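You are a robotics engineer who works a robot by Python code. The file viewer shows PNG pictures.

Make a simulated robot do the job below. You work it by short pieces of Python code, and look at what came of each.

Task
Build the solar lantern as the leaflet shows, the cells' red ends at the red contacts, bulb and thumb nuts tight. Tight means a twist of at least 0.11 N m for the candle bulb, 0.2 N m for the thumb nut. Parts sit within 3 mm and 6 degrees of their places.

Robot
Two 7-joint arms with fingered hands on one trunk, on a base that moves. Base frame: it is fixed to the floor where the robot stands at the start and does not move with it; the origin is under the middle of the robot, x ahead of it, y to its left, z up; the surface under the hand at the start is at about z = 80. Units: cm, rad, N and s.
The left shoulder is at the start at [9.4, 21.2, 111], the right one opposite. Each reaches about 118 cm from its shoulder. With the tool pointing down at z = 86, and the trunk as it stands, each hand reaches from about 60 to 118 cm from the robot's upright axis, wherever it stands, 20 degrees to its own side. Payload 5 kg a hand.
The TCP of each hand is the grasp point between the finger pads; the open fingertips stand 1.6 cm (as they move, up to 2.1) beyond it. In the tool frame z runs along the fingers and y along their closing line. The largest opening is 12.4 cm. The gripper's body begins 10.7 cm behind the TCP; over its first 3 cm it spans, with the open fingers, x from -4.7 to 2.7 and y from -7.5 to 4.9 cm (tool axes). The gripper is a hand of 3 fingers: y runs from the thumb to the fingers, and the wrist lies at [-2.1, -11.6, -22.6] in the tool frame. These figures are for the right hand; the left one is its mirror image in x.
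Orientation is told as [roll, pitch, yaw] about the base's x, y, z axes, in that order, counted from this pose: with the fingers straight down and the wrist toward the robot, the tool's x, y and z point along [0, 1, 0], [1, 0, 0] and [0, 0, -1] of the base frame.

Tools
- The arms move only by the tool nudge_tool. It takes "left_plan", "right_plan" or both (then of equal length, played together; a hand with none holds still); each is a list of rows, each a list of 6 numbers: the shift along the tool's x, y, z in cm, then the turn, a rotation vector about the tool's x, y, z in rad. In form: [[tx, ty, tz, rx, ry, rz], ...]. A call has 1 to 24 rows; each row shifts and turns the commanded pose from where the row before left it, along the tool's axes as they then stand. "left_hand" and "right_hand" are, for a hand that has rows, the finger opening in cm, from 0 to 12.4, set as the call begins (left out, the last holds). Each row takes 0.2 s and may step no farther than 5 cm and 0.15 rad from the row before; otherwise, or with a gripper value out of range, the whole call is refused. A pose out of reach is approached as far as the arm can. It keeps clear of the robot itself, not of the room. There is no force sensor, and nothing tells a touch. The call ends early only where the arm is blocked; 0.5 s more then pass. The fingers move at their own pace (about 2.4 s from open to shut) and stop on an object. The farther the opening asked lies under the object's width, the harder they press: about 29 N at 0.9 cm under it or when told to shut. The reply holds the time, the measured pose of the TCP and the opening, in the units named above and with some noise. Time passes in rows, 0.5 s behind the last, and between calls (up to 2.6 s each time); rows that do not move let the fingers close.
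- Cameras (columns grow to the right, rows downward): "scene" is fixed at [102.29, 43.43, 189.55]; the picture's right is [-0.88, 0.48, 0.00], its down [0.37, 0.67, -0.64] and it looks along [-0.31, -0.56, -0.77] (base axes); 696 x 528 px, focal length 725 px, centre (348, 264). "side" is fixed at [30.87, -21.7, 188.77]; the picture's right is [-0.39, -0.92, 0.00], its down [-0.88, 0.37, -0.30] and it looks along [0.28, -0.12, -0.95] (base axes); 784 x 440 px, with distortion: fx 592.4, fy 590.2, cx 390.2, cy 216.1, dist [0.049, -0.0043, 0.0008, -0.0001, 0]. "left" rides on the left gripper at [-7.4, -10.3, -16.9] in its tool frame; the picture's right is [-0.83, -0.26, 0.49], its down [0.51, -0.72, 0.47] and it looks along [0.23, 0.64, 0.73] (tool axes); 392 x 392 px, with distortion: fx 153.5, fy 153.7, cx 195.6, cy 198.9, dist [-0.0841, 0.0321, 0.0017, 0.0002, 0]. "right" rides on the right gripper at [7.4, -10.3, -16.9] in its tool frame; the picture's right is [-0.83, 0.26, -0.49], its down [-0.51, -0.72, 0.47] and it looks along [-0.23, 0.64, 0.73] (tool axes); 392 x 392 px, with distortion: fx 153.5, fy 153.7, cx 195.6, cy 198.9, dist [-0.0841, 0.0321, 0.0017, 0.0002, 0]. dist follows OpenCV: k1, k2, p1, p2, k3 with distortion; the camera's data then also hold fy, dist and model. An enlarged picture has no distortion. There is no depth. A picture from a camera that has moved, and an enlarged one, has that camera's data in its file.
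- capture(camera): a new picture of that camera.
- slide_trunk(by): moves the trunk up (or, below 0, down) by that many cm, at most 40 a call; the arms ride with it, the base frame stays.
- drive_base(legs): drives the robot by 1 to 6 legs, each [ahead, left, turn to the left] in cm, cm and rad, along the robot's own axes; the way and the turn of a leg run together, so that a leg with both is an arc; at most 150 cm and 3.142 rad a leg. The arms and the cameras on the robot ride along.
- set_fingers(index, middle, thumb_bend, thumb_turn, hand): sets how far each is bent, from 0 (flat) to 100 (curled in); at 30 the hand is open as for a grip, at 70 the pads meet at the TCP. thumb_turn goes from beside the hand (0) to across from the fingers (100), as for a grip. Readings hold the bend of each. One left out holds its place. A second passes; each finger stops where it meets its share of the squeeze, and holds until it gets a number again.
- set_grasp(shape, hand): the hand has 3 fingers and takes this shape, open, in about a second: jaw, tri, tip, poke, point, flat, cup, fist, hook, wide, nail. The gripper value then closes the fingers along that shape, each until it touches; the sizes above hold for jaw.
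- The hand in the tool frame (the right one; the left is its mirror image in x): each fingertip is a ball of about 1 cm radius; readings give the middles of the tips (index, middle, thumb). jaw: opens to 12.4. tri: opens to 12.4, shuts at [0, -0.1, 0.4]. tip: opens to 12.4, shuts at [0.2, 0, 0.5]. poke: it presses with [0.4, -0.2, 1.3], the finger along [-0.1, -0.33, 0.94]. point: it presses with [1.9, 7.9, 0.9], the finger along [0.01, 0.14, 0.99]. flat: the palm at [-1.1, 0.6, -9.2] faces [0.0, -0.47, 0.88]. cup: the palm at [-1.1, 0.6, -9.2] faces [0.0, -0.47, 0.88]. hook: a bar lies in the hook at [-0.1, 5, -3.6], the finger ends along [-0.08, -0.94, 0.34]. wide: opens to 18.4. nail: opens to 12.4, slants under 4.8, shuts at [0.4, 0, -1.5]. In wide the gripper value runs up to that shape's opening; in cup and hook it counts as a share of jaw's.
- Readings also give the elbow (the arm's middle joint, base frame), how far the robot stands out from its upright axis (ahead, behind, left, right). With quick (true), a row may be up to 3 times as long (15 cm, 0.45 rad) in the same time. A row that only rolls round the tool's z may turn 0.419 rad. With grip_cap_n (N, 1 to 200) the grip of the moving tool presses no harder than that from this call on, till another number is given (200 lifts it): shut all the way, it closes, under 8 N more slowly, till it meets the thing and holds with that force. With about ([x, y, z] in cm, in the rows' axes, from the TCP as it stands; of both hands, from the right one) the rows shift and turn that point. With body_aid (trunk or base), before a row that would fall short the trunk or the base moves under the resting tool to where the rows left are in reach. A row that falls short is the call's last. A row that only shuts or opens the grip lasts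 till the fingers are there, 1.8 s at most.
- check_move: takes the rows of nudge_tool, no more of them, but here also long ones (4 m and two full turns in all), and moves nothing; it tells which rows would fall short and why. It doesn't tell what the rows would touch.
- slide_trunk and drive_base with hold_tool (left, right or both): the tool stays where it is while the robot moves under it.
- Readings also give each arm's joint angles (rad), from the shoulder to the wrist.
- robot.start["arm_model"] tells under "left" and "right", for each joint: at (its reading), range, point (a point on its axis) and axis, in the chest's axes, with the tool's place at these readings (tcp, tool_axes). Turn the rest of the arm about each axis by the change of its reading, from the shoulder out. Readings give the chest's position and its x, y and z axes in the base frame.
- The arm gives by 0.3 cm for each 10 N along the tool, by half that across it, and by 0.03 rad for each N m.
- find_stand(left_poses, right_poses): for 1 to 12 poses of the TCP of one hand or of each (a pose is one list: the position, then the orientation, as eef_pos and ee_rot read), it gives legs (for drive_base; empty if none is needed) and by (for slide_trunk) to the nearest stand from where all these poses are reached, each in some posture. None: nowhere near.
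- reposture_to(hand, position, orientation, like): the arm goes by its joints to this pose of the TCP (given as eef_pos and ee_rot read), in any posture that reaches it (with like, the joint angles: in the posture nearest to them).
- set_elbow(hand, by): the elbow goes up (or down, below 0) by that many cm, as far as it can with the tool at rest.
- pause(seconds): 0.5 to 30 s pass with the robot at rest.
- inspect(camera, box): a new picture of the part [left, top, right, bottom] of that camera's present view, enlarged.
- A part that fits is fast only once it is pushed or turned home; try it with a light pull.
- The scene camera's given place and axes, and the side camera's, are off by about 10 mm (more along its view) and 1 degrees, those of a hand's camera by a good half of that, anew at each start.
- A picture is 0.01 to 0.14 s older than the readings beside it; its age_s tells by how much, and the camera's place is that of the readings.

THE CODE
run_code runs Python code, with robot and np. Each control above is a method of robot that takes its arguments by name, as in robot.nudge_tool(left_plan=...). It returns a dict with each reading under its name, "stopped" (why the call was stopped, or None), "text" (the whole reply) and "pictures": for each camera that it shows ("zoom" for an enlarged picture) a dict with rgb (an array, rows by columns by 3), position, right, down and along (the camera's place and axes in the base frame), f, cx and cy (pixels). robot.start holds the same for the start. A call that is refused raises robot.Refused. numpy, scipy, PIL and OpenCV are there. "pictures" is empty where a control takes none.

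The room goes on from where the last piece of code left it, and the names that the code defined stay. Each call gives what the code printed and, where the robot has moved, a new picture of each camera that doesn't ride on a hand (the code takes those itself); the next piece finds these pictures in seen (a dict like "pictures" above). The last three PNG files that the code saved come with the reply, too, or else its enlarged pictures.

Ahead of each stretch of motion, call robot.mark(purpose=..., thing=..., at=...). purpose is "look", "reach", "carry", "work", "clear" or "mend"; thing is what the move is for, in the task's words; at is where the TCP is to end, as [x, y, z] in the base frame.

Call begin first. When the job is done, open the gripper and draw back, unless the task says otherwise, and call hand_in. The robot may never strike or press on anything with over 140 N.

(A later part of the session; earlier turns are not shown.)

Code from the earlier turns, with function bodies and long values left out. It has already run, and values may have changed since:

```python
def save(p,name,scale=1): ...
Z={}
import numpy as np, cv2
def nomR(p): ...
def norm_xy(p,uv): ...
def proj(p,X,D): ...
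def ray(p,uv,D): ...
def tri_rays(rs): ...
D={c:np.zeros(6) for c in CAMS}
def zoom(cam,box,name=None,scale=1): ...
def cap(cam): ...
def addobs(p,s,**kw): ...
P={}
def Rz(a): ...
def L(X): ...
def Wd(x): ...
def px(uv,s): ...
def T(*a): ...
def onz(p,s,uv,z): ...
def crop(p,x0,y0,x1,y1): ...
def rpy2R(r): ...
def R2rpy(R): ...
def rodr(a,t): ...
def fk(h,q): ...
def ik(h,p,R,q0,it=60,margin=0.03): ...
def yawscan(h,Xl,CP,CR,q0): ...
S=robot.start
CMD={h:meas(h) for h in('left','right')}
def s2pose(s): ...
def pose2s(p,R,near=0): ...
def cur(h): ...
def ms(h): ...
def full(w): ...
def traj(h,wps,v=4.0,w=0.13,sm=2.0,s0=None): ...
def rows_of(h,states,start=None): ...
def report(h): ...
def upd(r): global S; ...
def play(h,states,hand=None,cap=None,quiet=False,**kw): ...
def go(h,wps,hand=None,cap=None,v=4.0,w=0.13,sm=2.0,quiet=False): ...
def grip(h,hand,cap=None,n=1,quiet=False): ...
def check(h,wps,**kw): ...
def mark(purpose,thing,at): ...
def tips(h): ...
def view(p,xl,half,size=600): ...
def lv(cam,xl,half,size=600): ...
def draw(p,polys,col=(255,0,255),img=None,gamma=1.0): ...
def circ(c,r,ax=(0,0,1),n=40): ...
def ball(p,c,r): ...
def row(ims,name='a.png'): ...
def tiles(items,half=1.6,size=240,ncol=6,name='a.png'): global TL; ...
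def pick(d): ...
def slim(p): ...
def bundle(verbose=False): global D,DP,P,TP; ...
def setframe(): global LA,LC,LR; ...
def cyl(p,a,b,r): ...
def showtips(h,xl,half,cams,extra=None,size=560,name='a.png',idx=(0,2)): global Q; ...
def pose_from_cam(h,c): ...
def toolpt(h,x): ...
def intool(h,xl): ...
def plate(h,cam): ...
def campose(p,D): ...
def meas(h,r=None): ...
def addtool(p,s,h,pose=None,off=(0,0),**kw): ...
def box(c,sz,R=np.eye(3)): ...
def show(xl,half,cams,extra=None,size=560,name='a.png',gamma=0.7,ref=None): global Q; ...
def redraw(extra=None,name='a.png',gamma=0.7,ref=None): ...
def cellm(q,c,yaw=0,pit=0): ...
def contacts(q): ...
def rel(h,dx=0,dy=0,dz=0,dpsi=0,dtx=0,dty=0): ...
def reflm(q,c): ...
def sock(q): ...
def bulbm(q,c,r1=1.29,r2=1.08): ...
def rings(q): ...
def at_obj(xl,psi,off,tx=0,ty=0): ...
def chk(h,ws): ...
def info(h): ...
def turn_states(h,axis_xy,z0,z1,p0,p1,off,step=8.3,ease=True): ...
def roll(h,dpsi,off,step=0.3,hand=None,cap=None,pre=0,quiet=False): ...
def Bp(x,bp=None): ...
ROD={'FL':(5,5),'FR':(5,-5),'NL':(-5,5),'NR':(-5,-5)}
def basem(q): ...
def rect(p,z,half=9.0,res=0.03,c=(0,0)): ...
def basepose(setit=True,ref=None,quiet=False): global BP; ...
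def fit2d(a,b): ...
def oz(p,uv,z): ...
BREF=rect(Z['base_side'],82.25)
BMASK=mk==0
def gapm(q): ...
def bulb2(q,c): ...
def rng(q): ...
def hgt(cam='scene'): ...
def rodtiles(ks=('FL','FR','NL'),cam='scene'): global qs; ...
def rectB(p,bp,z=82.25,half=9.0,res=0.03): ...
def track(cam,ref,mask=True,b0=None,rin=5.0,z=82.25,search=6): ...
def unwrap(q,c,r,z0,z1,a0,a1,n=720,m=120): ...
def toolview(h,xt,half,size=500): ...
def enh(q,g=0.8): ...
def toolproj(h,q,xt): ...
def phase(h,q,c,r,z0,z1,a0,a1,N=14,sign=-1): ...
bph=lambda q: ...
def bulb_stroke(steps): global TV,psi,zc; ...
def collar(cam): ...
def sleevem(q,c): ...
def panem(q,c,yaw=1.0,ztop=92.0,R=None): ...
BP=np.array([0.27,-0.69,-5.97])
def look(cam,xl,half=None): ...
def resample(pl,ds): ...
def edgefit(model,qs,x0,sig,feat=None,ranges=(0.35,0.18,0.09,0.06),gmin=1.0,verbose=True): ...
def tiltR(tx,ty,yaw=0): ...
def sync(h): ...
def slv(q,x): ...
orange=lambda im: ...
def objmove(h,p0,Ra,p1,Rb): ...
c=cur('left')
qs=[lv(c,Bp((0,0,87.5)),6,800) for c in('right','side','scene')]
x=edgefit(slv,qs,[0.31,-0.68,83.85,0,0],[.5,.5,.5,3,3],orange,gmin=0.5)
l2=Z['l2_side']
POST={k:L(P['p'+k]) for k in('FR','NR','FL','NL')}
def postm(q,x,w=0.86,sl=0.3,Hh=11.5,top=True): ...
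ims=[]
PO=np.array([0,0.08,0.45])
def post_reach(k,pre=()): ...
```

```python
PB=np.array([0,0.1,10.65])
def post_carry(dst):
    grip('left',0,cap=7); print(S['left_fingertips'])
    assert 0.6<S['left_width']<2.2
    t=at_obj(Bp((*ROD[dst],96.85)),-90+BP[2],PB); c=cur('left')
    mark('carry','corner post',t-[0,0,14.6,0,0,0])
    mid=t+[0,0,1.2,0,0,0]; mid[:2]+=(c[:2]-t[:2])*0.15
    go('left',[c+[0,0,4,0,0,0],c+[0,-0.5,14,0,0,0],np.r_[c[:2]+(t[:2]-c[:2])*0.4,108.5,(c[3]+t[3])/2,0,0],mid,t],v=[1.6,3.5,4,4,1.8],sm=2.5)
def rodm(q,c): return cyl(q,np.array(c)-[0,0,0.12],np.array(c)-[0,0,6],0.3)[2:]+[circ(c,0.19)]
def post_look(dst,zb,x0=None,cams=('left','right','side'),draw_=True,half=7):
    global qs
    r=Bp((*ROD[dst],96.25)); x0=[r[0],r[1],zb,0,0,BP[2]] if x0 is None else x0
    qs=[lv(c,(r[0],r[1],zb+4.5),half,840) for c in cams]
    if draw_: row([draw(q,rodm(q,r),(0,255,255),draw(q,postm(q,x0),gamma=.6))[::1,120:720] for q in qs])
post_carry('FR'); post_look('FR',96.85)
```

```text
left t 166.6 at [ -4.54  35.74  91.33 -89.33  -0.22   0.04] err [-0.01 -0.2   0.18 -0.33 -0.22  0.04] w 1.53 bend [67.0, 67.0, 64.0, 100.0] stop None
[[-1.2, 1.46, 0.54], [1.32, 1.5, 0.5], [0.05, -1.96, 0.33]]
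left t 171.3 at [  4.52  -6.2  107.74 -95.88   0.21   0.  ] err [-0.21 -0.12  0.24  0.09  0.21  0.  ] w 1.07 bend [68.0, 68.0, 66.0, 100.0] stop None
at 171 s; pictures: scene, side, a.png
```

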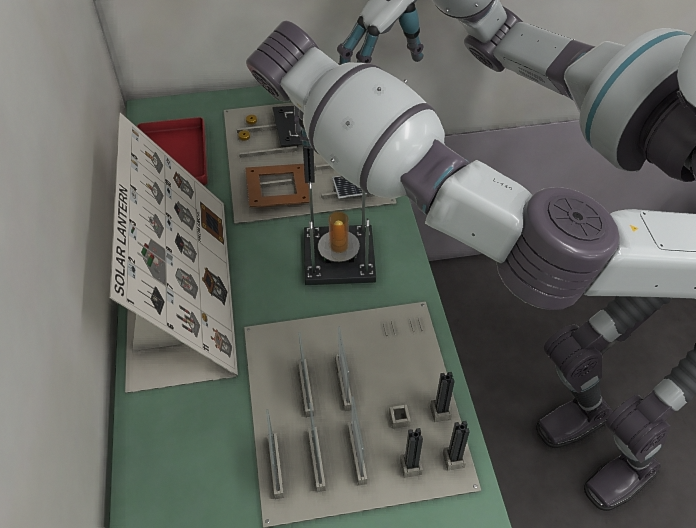

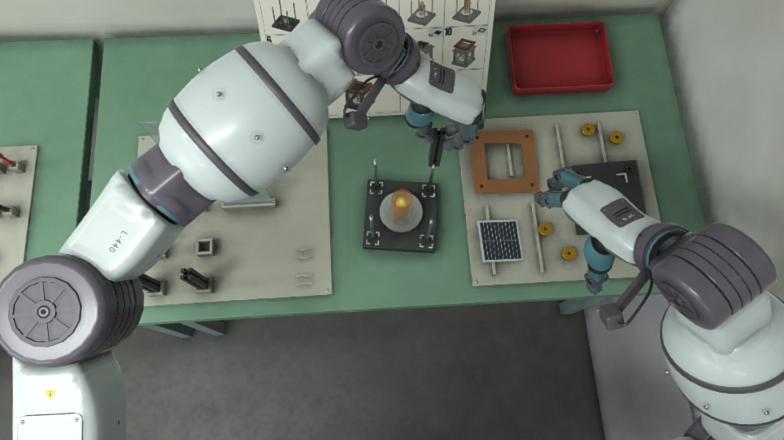

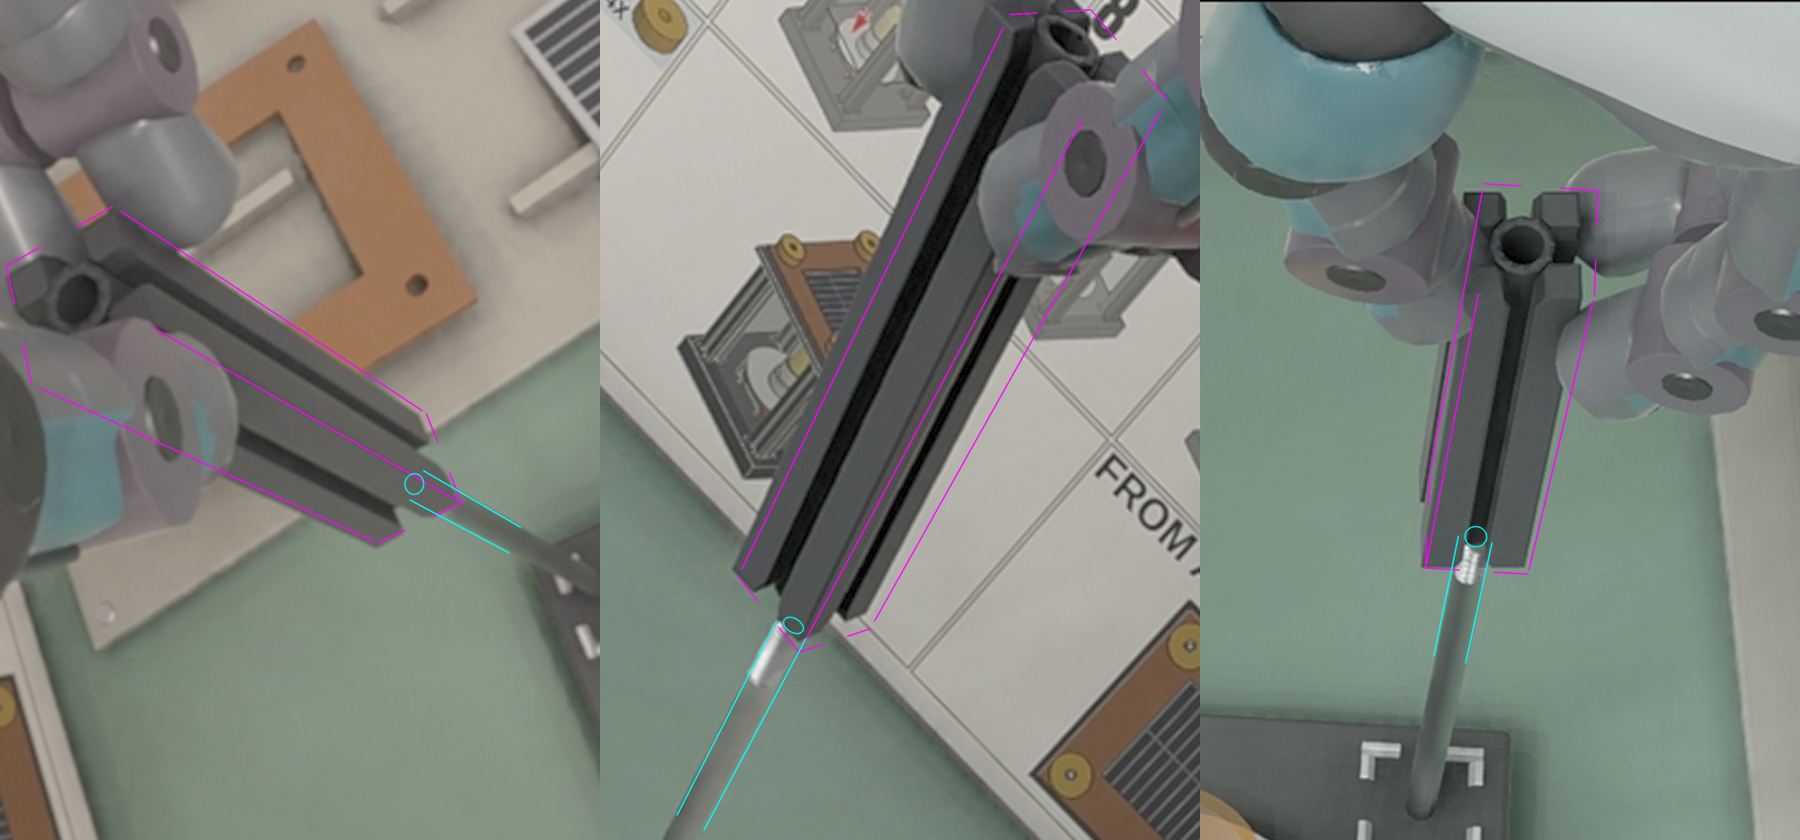

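```python
def post_fit(dst,x0,cams=('left','right','side','scene'),drawit=True,zc=None,ranges=(0.4,0.2,0.1,0.06)):
    global qs,xf
    r=Bp((*ROD[dst],96.25)); postm.vis={}; zb=x0[2]
    qs=[lv(c,(r[0],r[1],zb+4.5 if zc is None else zc),7.2,900) for c in cams]; hc=[c for c in cams if c in('left','right')]
    ztop=min(96.0,zb-0.8)
    def model(q,x):
        out=postm(q,x[:6]); out=[o for o in out if not(abs(o[0][2]-x[2])<0.12 and abs(o[1][2]-x[2])<0.12)]+[o+[0,0,0.2] for o in out if abs(o[0][2]-x[2])<0.12 and abs(o[1][2]-x[2])<0.12][:0]
        if ztop>84.5: out+=cyl(q,(r[0],r[1],ztop),(r[0],r[1],max(ztop-5,83)),0.3)[2:]
        if q['cam'] in hc:
            i=6+2*hc.index(q['cam']); R=LR.T@campose(q,D)[1]; out=[np.array(o)+R[:,0]*x[i]+R[:,1]*x[i+1] for o in out]
        return out
    xf=edgefit(model,qs,list(x0)+[0,0]*len(hc),[.4,.4,.4,2,2,4]+[.04,.04]*len(hc),lambda im:60*np.log(im.mean(2)+15),gmin=0.7,ranges=ranges)
    print(' bottom off rod',(xf[:2]-r[:2]).round(2),'tilt',xf[3:5].round(2),'yaw off',round(xf[5]-BP[2],1))
    if drawit: row([cv2.resize(draw(q,model(q,xf),gamma=.6)[:,170:730],None,fx=.75,fy=.75,interpolation=cv2.INTER_AREA) for q in qs])
    return xf[:6]
r=Bp((5,-5,0)); x=post_fit('FR',[r[0]-0.05,r[1]+0.05,96.95,-1,-0.5,BP[2]])
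```

```text
fit [ 4.72 -6.08 96.89 -0.69 -0.71 -4.99 -0.15 -0.04 -0.06 -0.02] inl 483 / 752
 bottom off rod [-0.   0.1] tilt [-0.69 -0.71] yaw off 1.0
at 171 s; pictures: a.png
```

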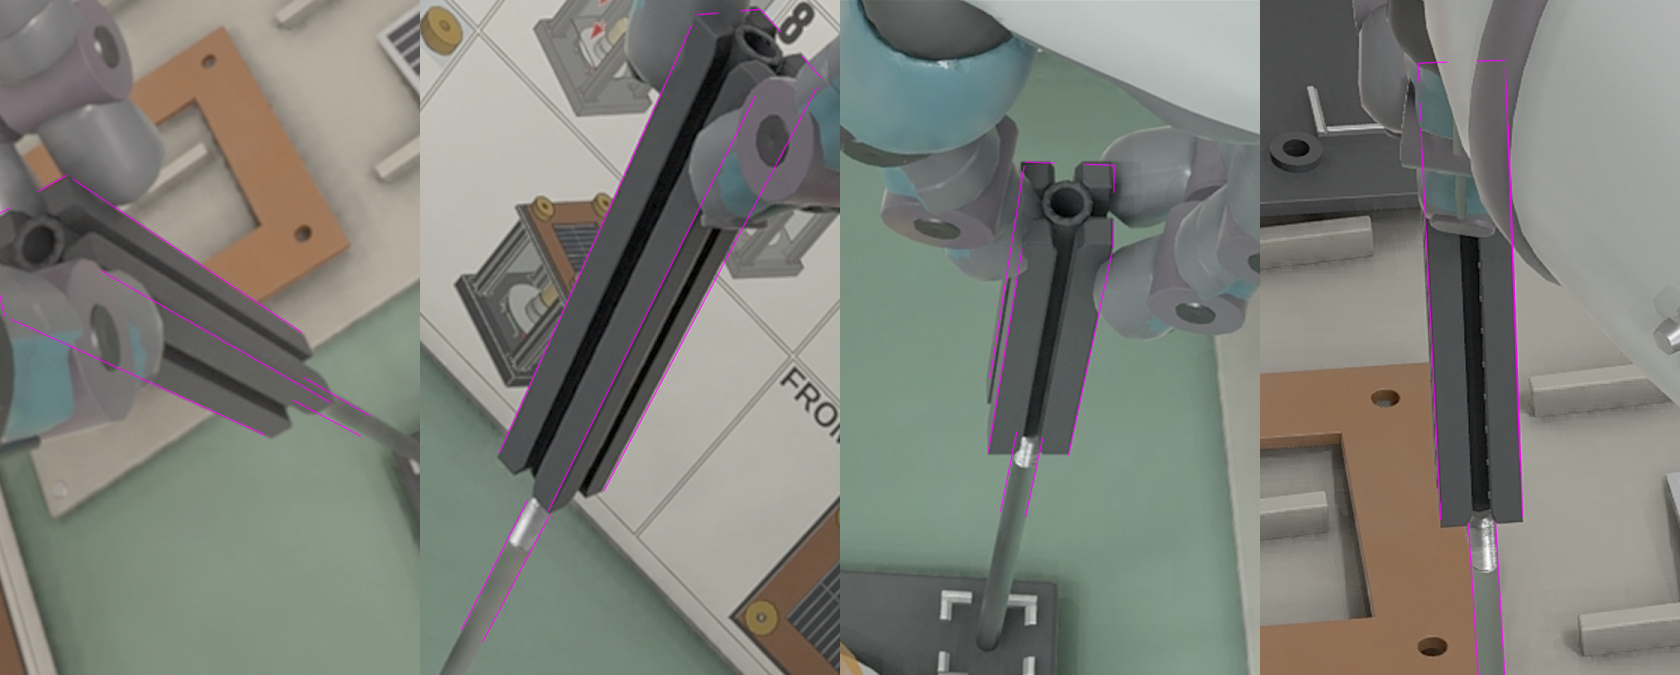

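```python
def post_to(dst,x,z,v=0.4,sm=1.2,via=None,off=(0,0.02)):
    r=Bp((*ROD[dst],0))+[off[0],off[1],0]; Ra=tiltR(*x[3:6]); w=[objmove('left',x[:3],Ra,(r[0],r[1],zz),Rz(np.radians(BP[2]))) for zz in ([via] if via else [])+[z]]
    go('left',w,v=v,sm=sm); return [r[0],r[1],z,0,0,BP[2]]
x0=post_to('FR',x,96.45); x=post_fit('FR',x0,drawit=False,ranges=(0.25,0.12,0.06))
if np.linalg.norm(x[:2]-x0[:2])<0.09:
    x0=post_to('FR',x,94.8,v=0.35); x=post_fit('FR',x0,ranges=(0.3,0.15,0.06)); print(track('side',BREF,BMASK))
else: save(np.zeros((8,8,3)),'a.png')
```

```text
left t 172.1 at [  4.78  -6.34 107.31 -96.95   0.72   0.66] err [-0.09 -0.05  0.25 -0.    0.02 -0.04] w 1.07 bend [68.0, 68.0, 66.0, 100.0] stop None
fit [ 4.89 -6.13 96.4  -0.18 -0.06 -4.82 -0.11 -0.09 -0.07 -0.06] inl 525 / 752
 bottom off rod [0.17 0.06] tilt [-0.18 -0.06] yaw off 1.1
at 172 s; pictures: scene, side, a.png
```

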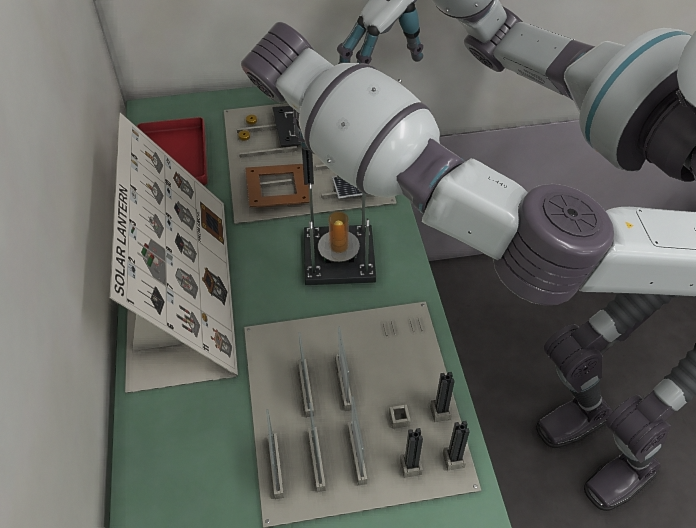

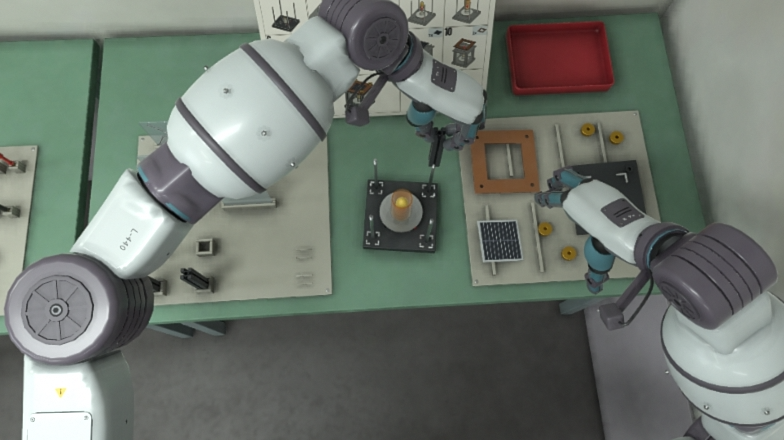

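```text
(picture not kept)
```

```python
def post_start(dst,x,zs=(96.3,),tol=0.08):
    for z in zs:
        xx=x.copy(); xx[3:5]*=0.7*(abs(xx[3:5])>0.25); xx[5]=BP[2]+(0 if abs(x[5]-BP[2])<1.3 else 0.7*(x[5]-BP[2]))
        x0=post_to(dst,xx,z,sm=1); x=post_fit(dst,x0,drawit=False,ranges=(0.25,0.12,0.06))
        if np.linalg.norm(x[:2]-x0[:2])<tol:
            xx=x.copy(); xx[3:5]=0; xx[5]=BP[2]
            x0=post_to(dst,xx,94.8,v=0.35); x=post_fit(dst,x0,ranges=(0.3,0.15,0.06)); print(track('side',BREF,BMASK)); return x
    post_fit(dst,x0); return x
x=post_start('FR',x)
```

```text
left t 173.0 at [  4.59  -6.31 107.06 -96.95   0.71   0.54] err [-0.11  0.02  0.11 -0.01  0.   -0.16] w 1.07 bend [68.0, 68.0, 66.0, 100.0] stop None
fit [ 4.66 -6.18 96.23 -0.2  -0.02 -4.89 -0.08 -0.04 -0.1  -0.13] inl 535 / 752
 bottom off rod [-0.06 -0.  ] tilt [-0.2  -0.02] yaw off 1.1
left t 174.3 at [  4.69  -6.44 105.81 -96.94   0.71   0.64] err [-0.07 -0.13  0.28  0.01  0.01 -0.06] w 1.07 bend [68.0, 68.0, 66.0, 100.0] stop None
fit [ 4.74 -6.19 94.91 -0.16  0.27 -4.73 -0.09 -0.12 -0.14 -0.1 ] inl 512 / 752
 bottom off rod [ 0.02 -0.01] tilt [-0.16  0.27] yaw off 1.2
(array([ 0.267, -0.688, -5.964]), np.float64(0.05))
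at 174 s; pictures: scene, side, a.png
```

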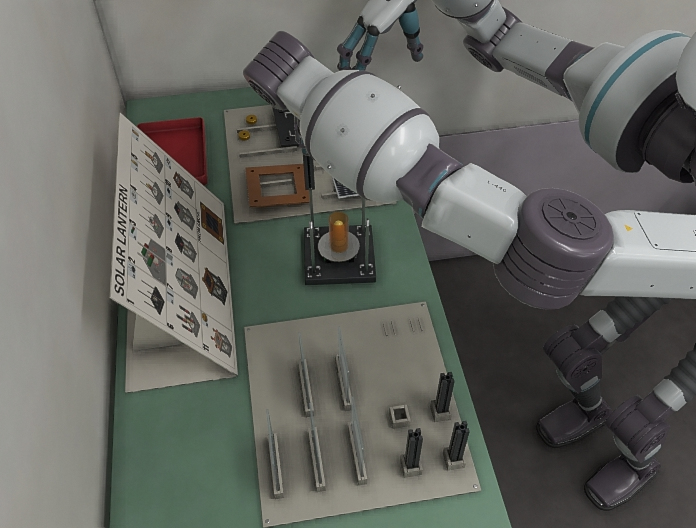

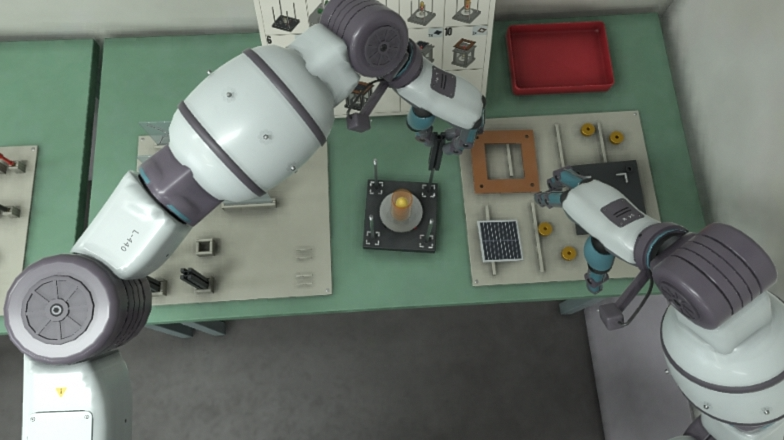

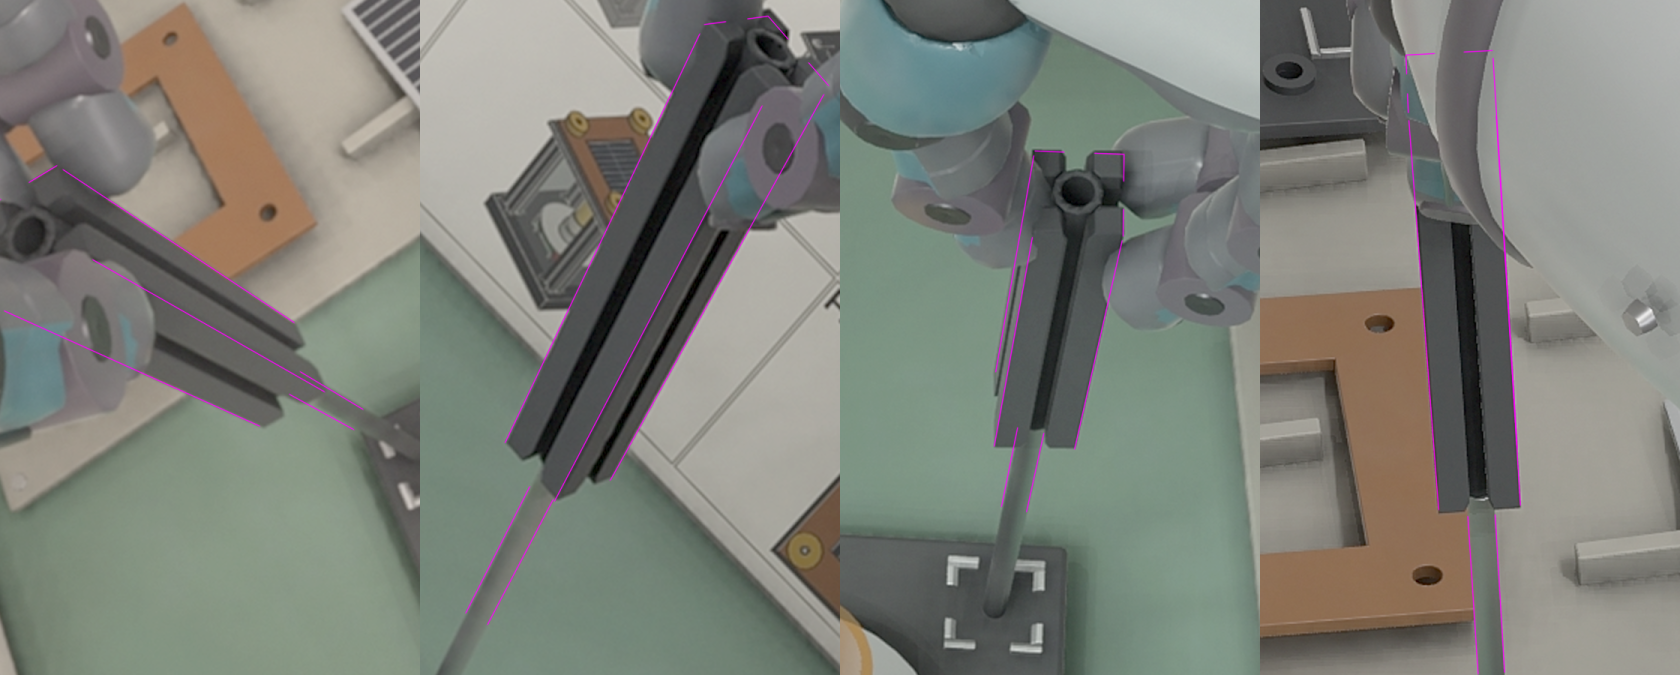

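```python
def post_down(dst,x,z=82.9):
    global BP
    dy=-(x[5]-BP[2]); dy=float(np.clip(dy,-3,3))*0.8
    go('left',[rel('left',0,0,z-x[2],dy)],v=1.1,sm=2)
    b,c=track('side',BREF,BMASK); print('base',b,c)
    if c<0.4: BP=b
    r=Bp((*ROD[dst],0)); return post_fit(dst,[r[0],r[1],z,0,0,BP[2]],ranges=(0.25,0.12,0.06),drawit=False)
def foot(dst,cams=('left','right','side','scene'),size=400):
    r=Bp((*ROD[dst],82.2)); show(r+[0,0,0.5],2.2,cams,extra=lambda q:[box(r,(1.8,1.8,0),Rz(np.radians(BP[2])))[0]],size=size,gamma=.55)
x=post_down('FR',x); foot('FR')
```

```text
left t 177.4 at [  4.54  -6.35  93.75 -97.95   0.73   0.69] err [-0.22 -0.04  0.24 -0.01  0.02 -0.01] w 0.95 bend [69.0, 68.0, 66.0, 100.0] stop None
base [ 0.271 -0.695 -5.953] 0.1
fit [ 4.54 -6.31 82.55 -0.35  1.12 -7.13 -0.33 -0.01  0.06 -0.13] inl 204 / 592
 bottom off rod [-0.18 -0.12] tilt [-0.35  1.12] yaw off -1.2
at 177 s; pictures: scene, side, a.png
```

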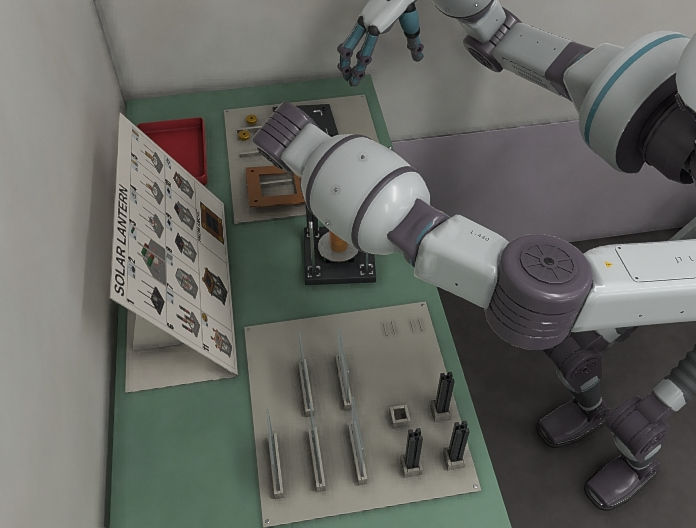

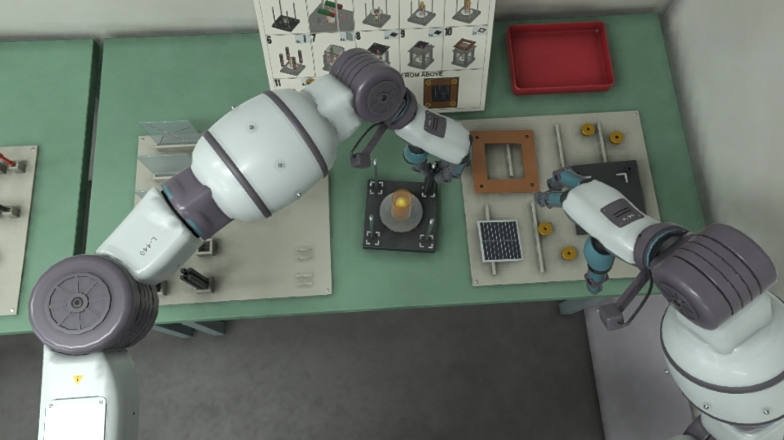

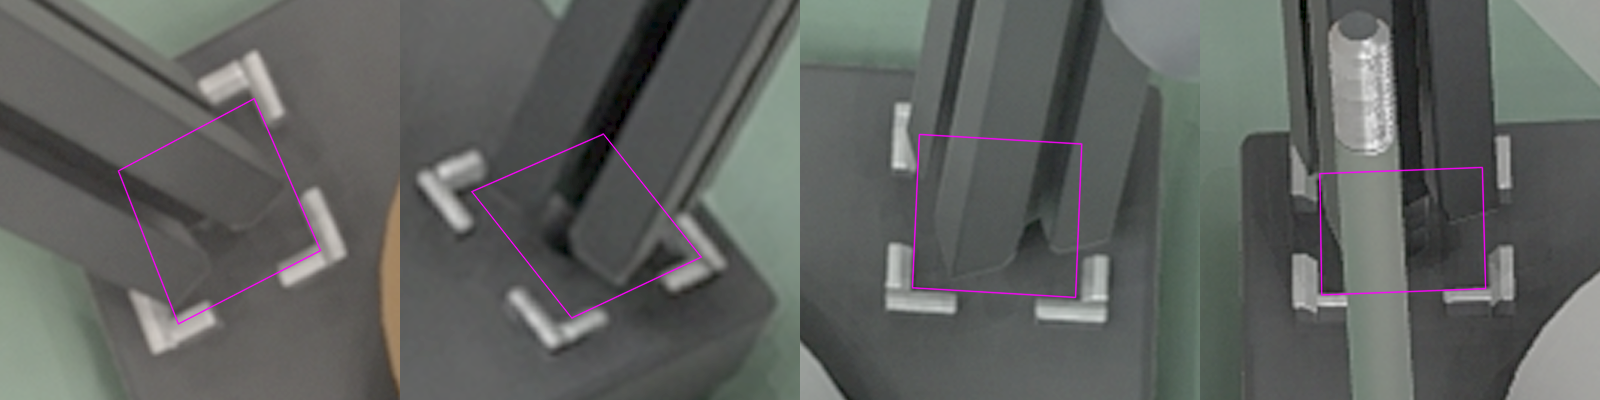

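```python
print(S['left_fingertips'])
r=Bp((5,-5,0)); x=post_fit('FR',[r[0],r[1],82.9,0,0,BP[2]+16],ranges=(0.25,0.12,0.06))
```

```text
[[-1.17, 1.13, 0.49], [1.19, 1.31, 0.47], [-0.14, -1.64, 0.29]]
fit [ 4.77 -6.22 83.02  0.07  0.12 12.58 -0.01 -0.05 -0.18 -0.  ] inl 399 / 592
 bottom off rod [ 0.04 -0.03] tilt [0.07 0.12] yaw off 18.5
at 177 s; pictures: a.png
```

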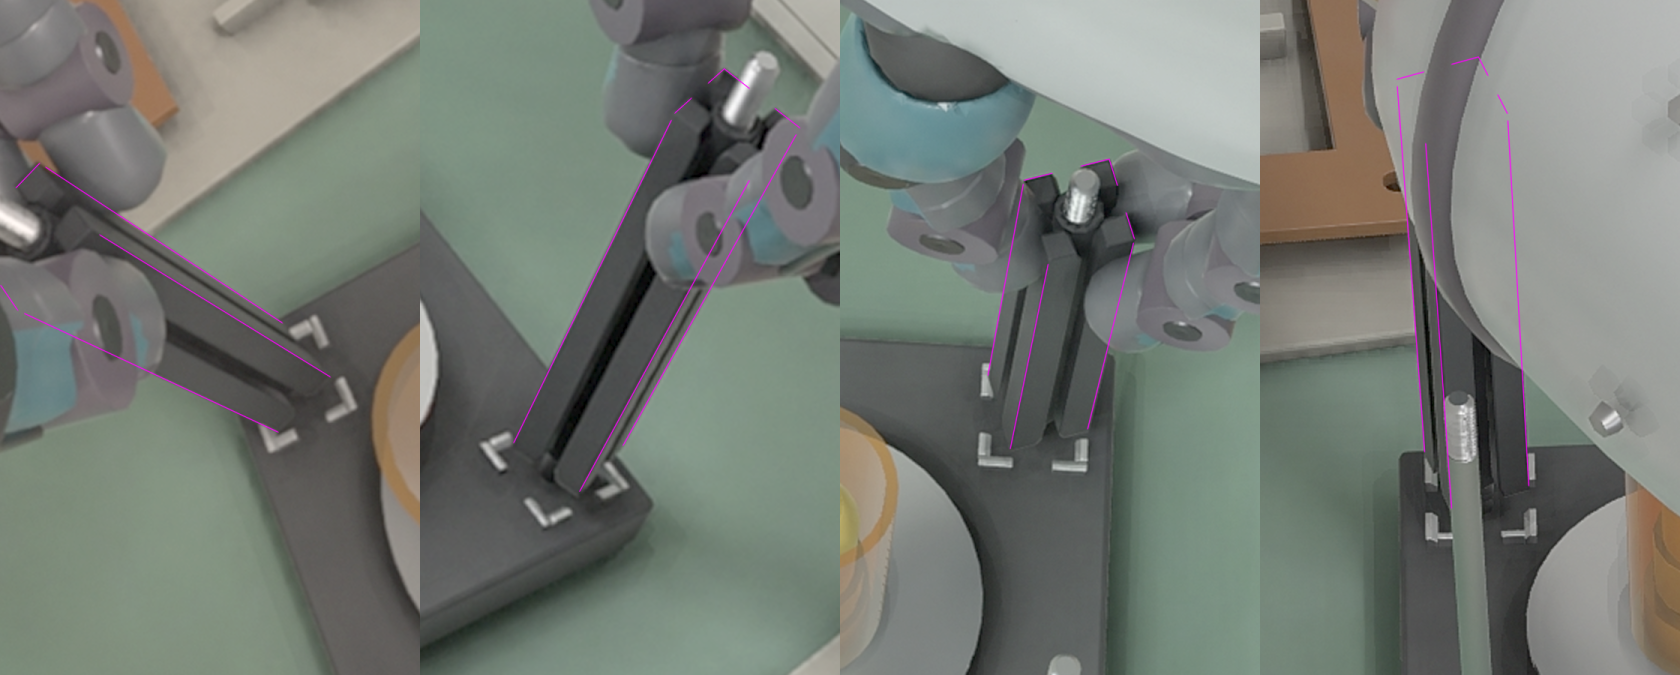

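```python
def post_turn(dst,x,z,frac=1.0):
    r=Bp((*ROD[dst],0)); d=-(x[5]-BP[2])*frac
    go('left',[objmove('left',(r[0],r[1],x[2]),np.eye(3),(r[0],r[1],z),Rz(np.radians(d)))],v=0.4,w=0.09,sm=1.2)
    return post_fit(dst,[r[0],r[1],z,0,0,x[5]+d],ranges=(0.25,0.12,0.06),drawit=False)
x=post_turn('FR',x,82.7); foot('FR',('left','right','side'))
```

```text
left t 178.9 at [   4.66   -6.24   93.51 -116.53    0.65    0.35] err [-0.06  0.07  0.31 -0.06 -0.24 -0.09] w 0.94 bend [69.0, 68.0, 66.0, 100.0] stop None
fit [ 4.82 -6.26 82.81 -0.06  0.03 -4.52  0.01  0.12 -0.18 -0.01] inl 325 / 592
 bottom off rod [ 0.1  -0.08] tilt [-0.06  0.03] yaw off 1.4
at 179 s; pictures: scene, side, a.png
```

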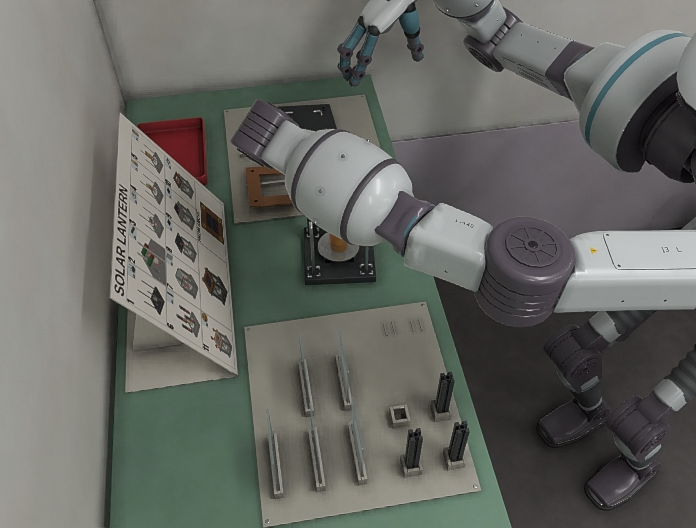

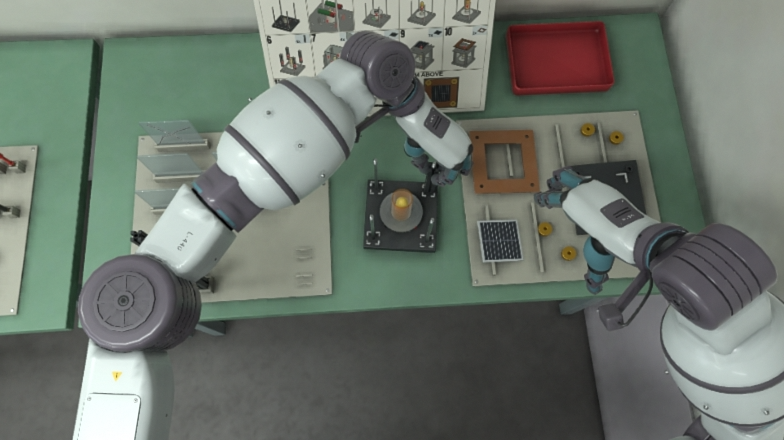

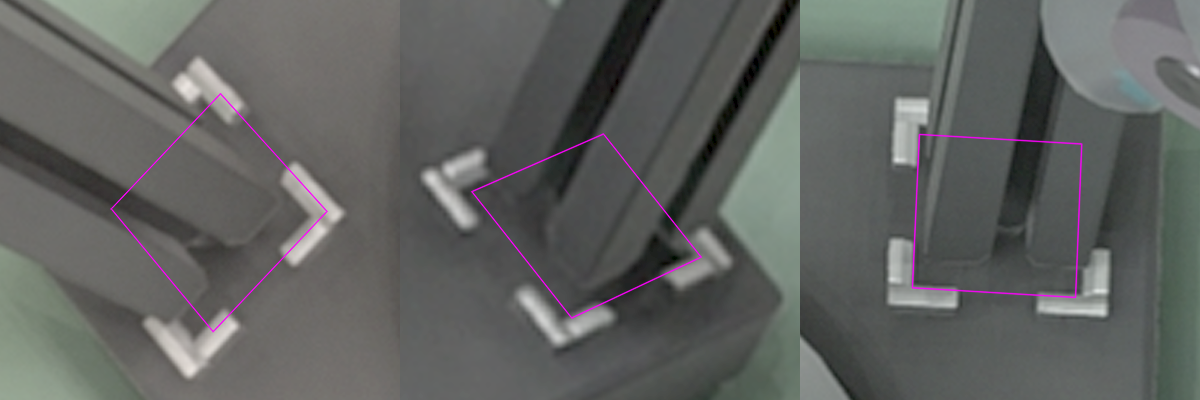

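```python
def post_seat(dst,x):
    global BP
    d=float(np.clip(-(x[5]-BP[2]),-2.5,2.5))*0.8
    go('left',[rel('left',0,0,82.05-x[2],d)],v=0.3,sm=1)
    b,c=track('side',BREF,BMASK); print('base',b,c)
    if c<0.35: BP=b
    r=Bp((*ROD[dst],0)); return post_fit(dst,[r[0],r[1],82.25,0,0,BP[2]],ranges=(0.25,0.12,0.06),drawit=False)
x=post_seat('FR',x); foot('FR',('left','right','side'))
```

```text
left t 180.1 at [   4.46   -6.16   92.95 -117.83    1.09    0.35] err [-0.26  0.16  0.51 -0.21  0.2  -0.09] w 0.88 bend [69.0, 68.0, 66.0, 100.0] stop None
base [ 0.305 -0.734 -5.64 ] 0.12
fit [ 4.78 -6.23 82.1   0.29  0.16 -9.3  -0.13 -0.03 -0.16 -0.06] inl 311 / 592
 bottom off rod [-0.01 -0.02] tilt [0.29 0.16] yaw off -3.7
at 180 s; pictures: scene, side, a.png
```

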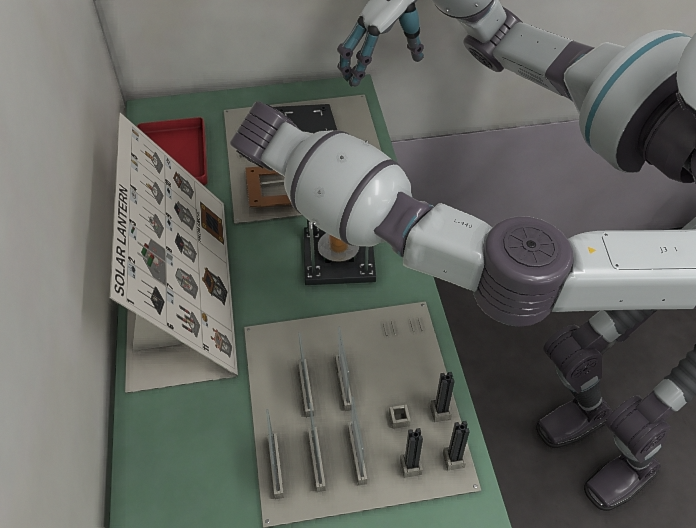

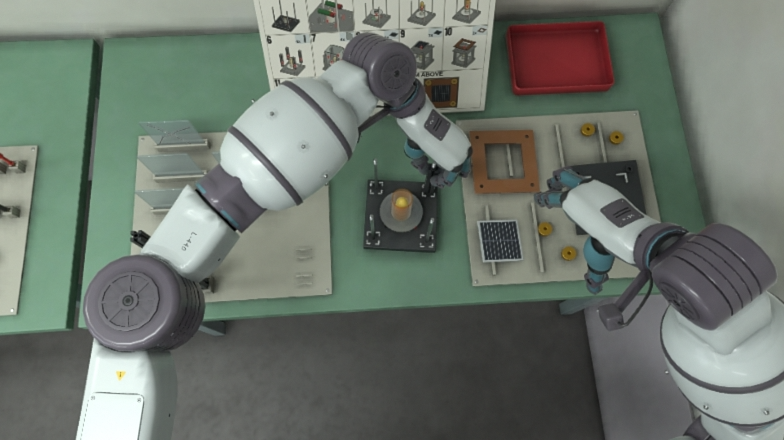

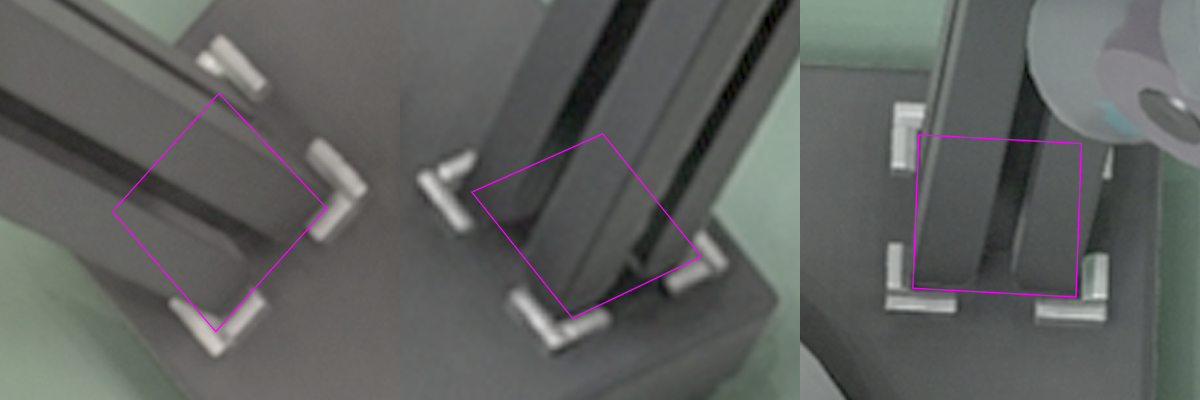

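```python
go('left',[rel('left',0.08,-0.06,0.12,2.5)],v=0.3,sm=1,quiet=True)
mark('clear','corner post',(4.7,-6.2,100))
grip('left',3.0,quiet=True)
c=cur('left')
go('left',[(c[0],c[1],99.5,c[3]),(0,12,102,-97)],v=[3,4],sm=2)
b,cst=track('side',BREF,BMASK); print(b,cst); BP=b
r=Bp((5,-5,0)); x=post_fit('FR',[r[0],r[1],82.2,0,0,BP[2]],cams=('right','side','scene'),ranges=(0.25,0.12,0.06))
```

```text
left t 184.5 at [  0.06  11.99 102.43 -97.19  -0.09  -0.21] err [ 0.06 -0.01  0.43 -0.19 -0.09 -0.21] w 3.0 bend [60.0, 60.0, 60.0, 100.0] stop None
[ 0.324 -0.765 -5.465] 0.08
fit [ 4.79 -6.28 82.   -0.01  0.18 -4.63 -0.11 -0.1 ] inl 335 / 444
 bottom off rod [-0.04 -0.06] tilt [-0.01  0.18] yaw off 0.8
at 184 s; pictures: scene, side, a.png
```

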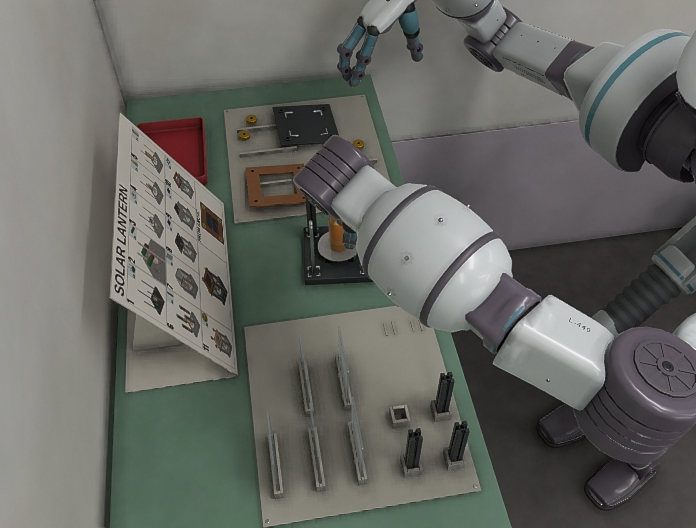

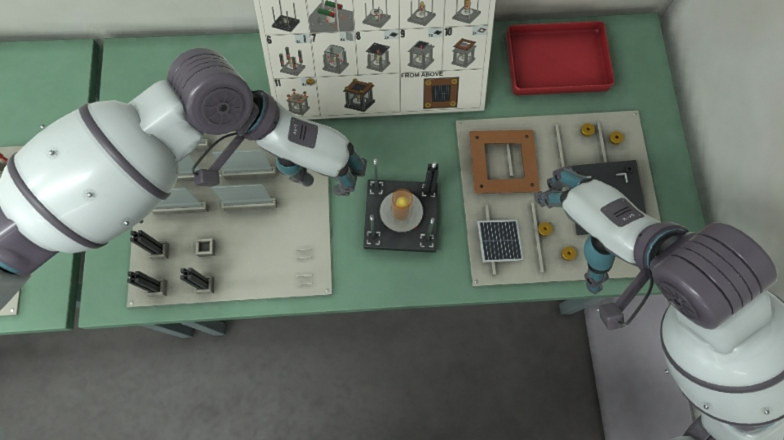

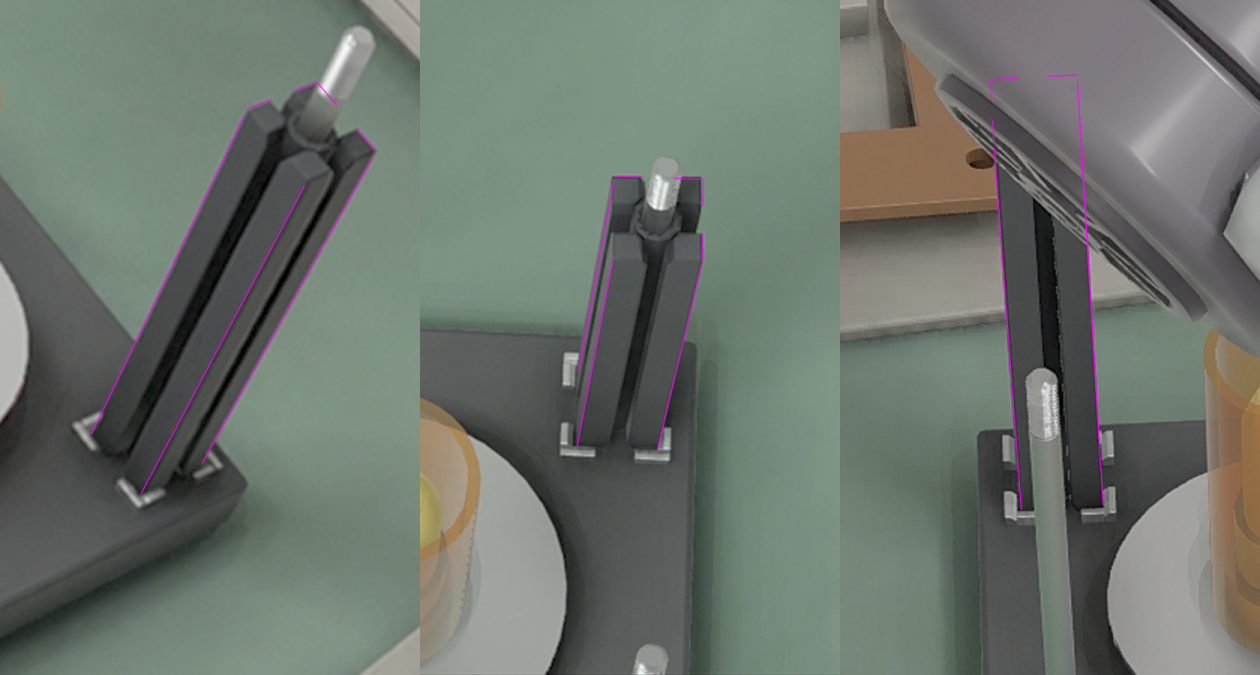

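```python
mark('reach','corner post',(POST['NR'][0],POST['NR'][1],91.1))
upd(robot.set_grasp(shape='tip',hand='left'))
PO=np.array([-0.15,0.03,0.45]); PB=np.array([-0.15,0.03,10.7])
def post_reach(k,pre=()):
    g=at_obj((POST[k][0],POST[k][1]+0.08,90.55),-84,PO)
    mark('reach','corner post',g)
    go('left',list(pre)+[g+[0.3,-2.5,9,0,0,0],g+[0,0,5.5,0,0,0],g],hand=3.4,v=[4]*len(pre)+[4,3,1.8],sm=2.5); print(tips('left')[[0,2]].mean(0)-POST[k])
    return g
def post_carry(dst):
    grip('left',0,cap=8); print(S['left_fingertips'])
    assert 0.6<S['left_width']<2.2
    t=at_obj(Bp((*ROD[dst],96.6))+[0.05,0,0],-85+BP[2],PB); c=cur('left')
    mark('carry','corner post',t-[0,0,14.4,0,0,0])
    mid=t+[0,0,1.4,0,0,0]; mid[:2]+=(c[:2]-t[:2])*0.15
    go('left',[c+[0,0,4,0,0,0],c+[0,-0.5,14,0,0,0],np.r_[c[:2]+(t[:2]-c[:2])*0.4,108.7,(c[3]+t[3])/2,0,0],mid,t],v=[1.6,3.5,4,4,1.5],sm=2.5)
g=post_reach('NR')
show(POST['NR']-[0,0,1],4,['left','side'],extra=lambda q:postm(q,[*(POST['NR']-[0,0,11.5]),0,0,1]),size=400)
```

```text
left t 188.5 at [-11.43  35.76  91.4  -84.03   0.02  -0.11] err [-0.04 -0.09  0.4  -0.03  0.02 -0.11] w 3.47 bend [58.0, 93.0, 59.0, 100.0] stop None
[ 0.087  0.081 -1.116]
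at 189 s; pictures: scene, side, a.png
```

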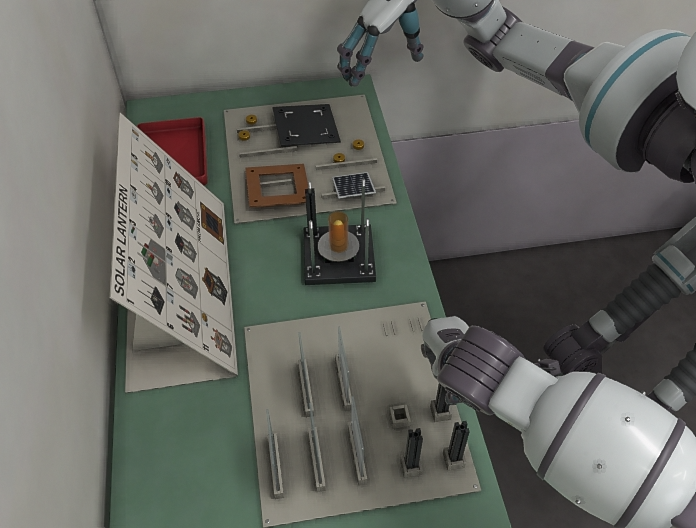

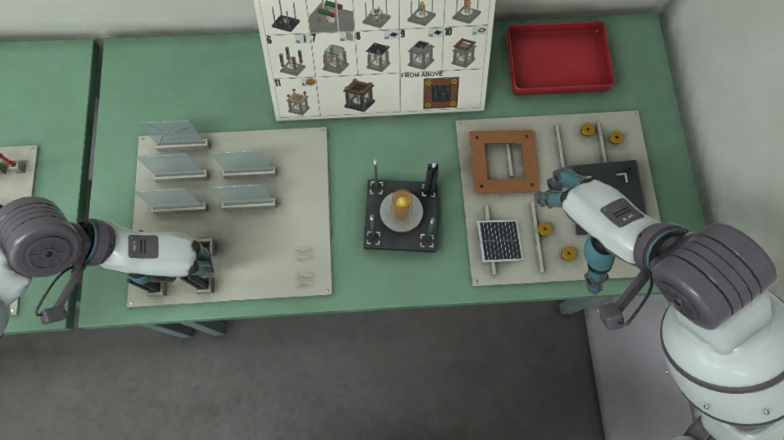

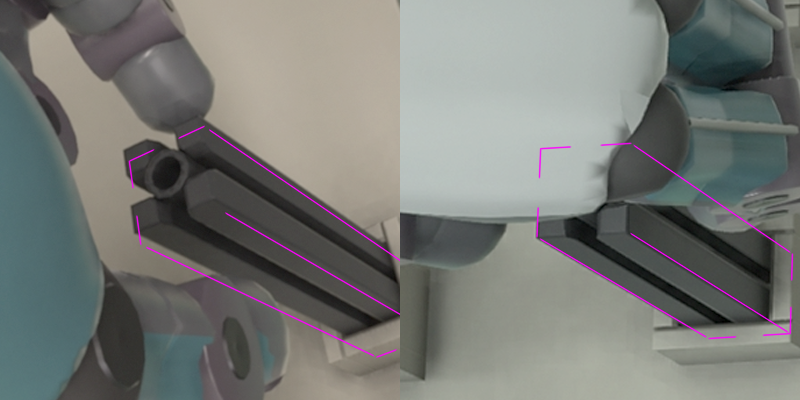

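```python
def nudgecmd(h,d): CMD[h]=(CMD[h][0]+LR@np.array(d,float),CMD[h][1])
nudgecmd('left',(-0.04,-0.05,0.35)); PB[2]=10.8
post_carry('NR')
r=Bp((*ROD['NR'],0)); x=post_fit('NR',[r[0],r[1],96.6,0,0,BP[2]])
```

```text
left t 190.2 at [-11.34  35.84  91.27 -84.09   0.01  -0.18] err [ 0.1   0.04 -0.08 -0.09  0.01 -0.18] w 1.52 bend [65.0, 96.0, 66.0, 100.0] stop None
[[-0.28, 1.64, 0.54], [1.31, -0.39, -6.32], [0.06, -1.41, 0.27]]
left t 194.9 at [ -5.1   -5.25 107.37 -90.8    0.16   0.13] err [-0.17 -0.02 -0.03 -0.34  0.16  0.13] w 1.54 bend [66.0, 100.0, 66.0, 100.0] stop None
fit [-5.1  -4.81 96.65  2.28 -0.16 -6.26 -0.04 -0.11 -0.09 -0.11] inl 604 / 752
 bottom off rod [0.03 0.46] tilt [ 2.28 -0.16] yaw off -0.8
at 195 s; pictures: scene, side, a.png
```

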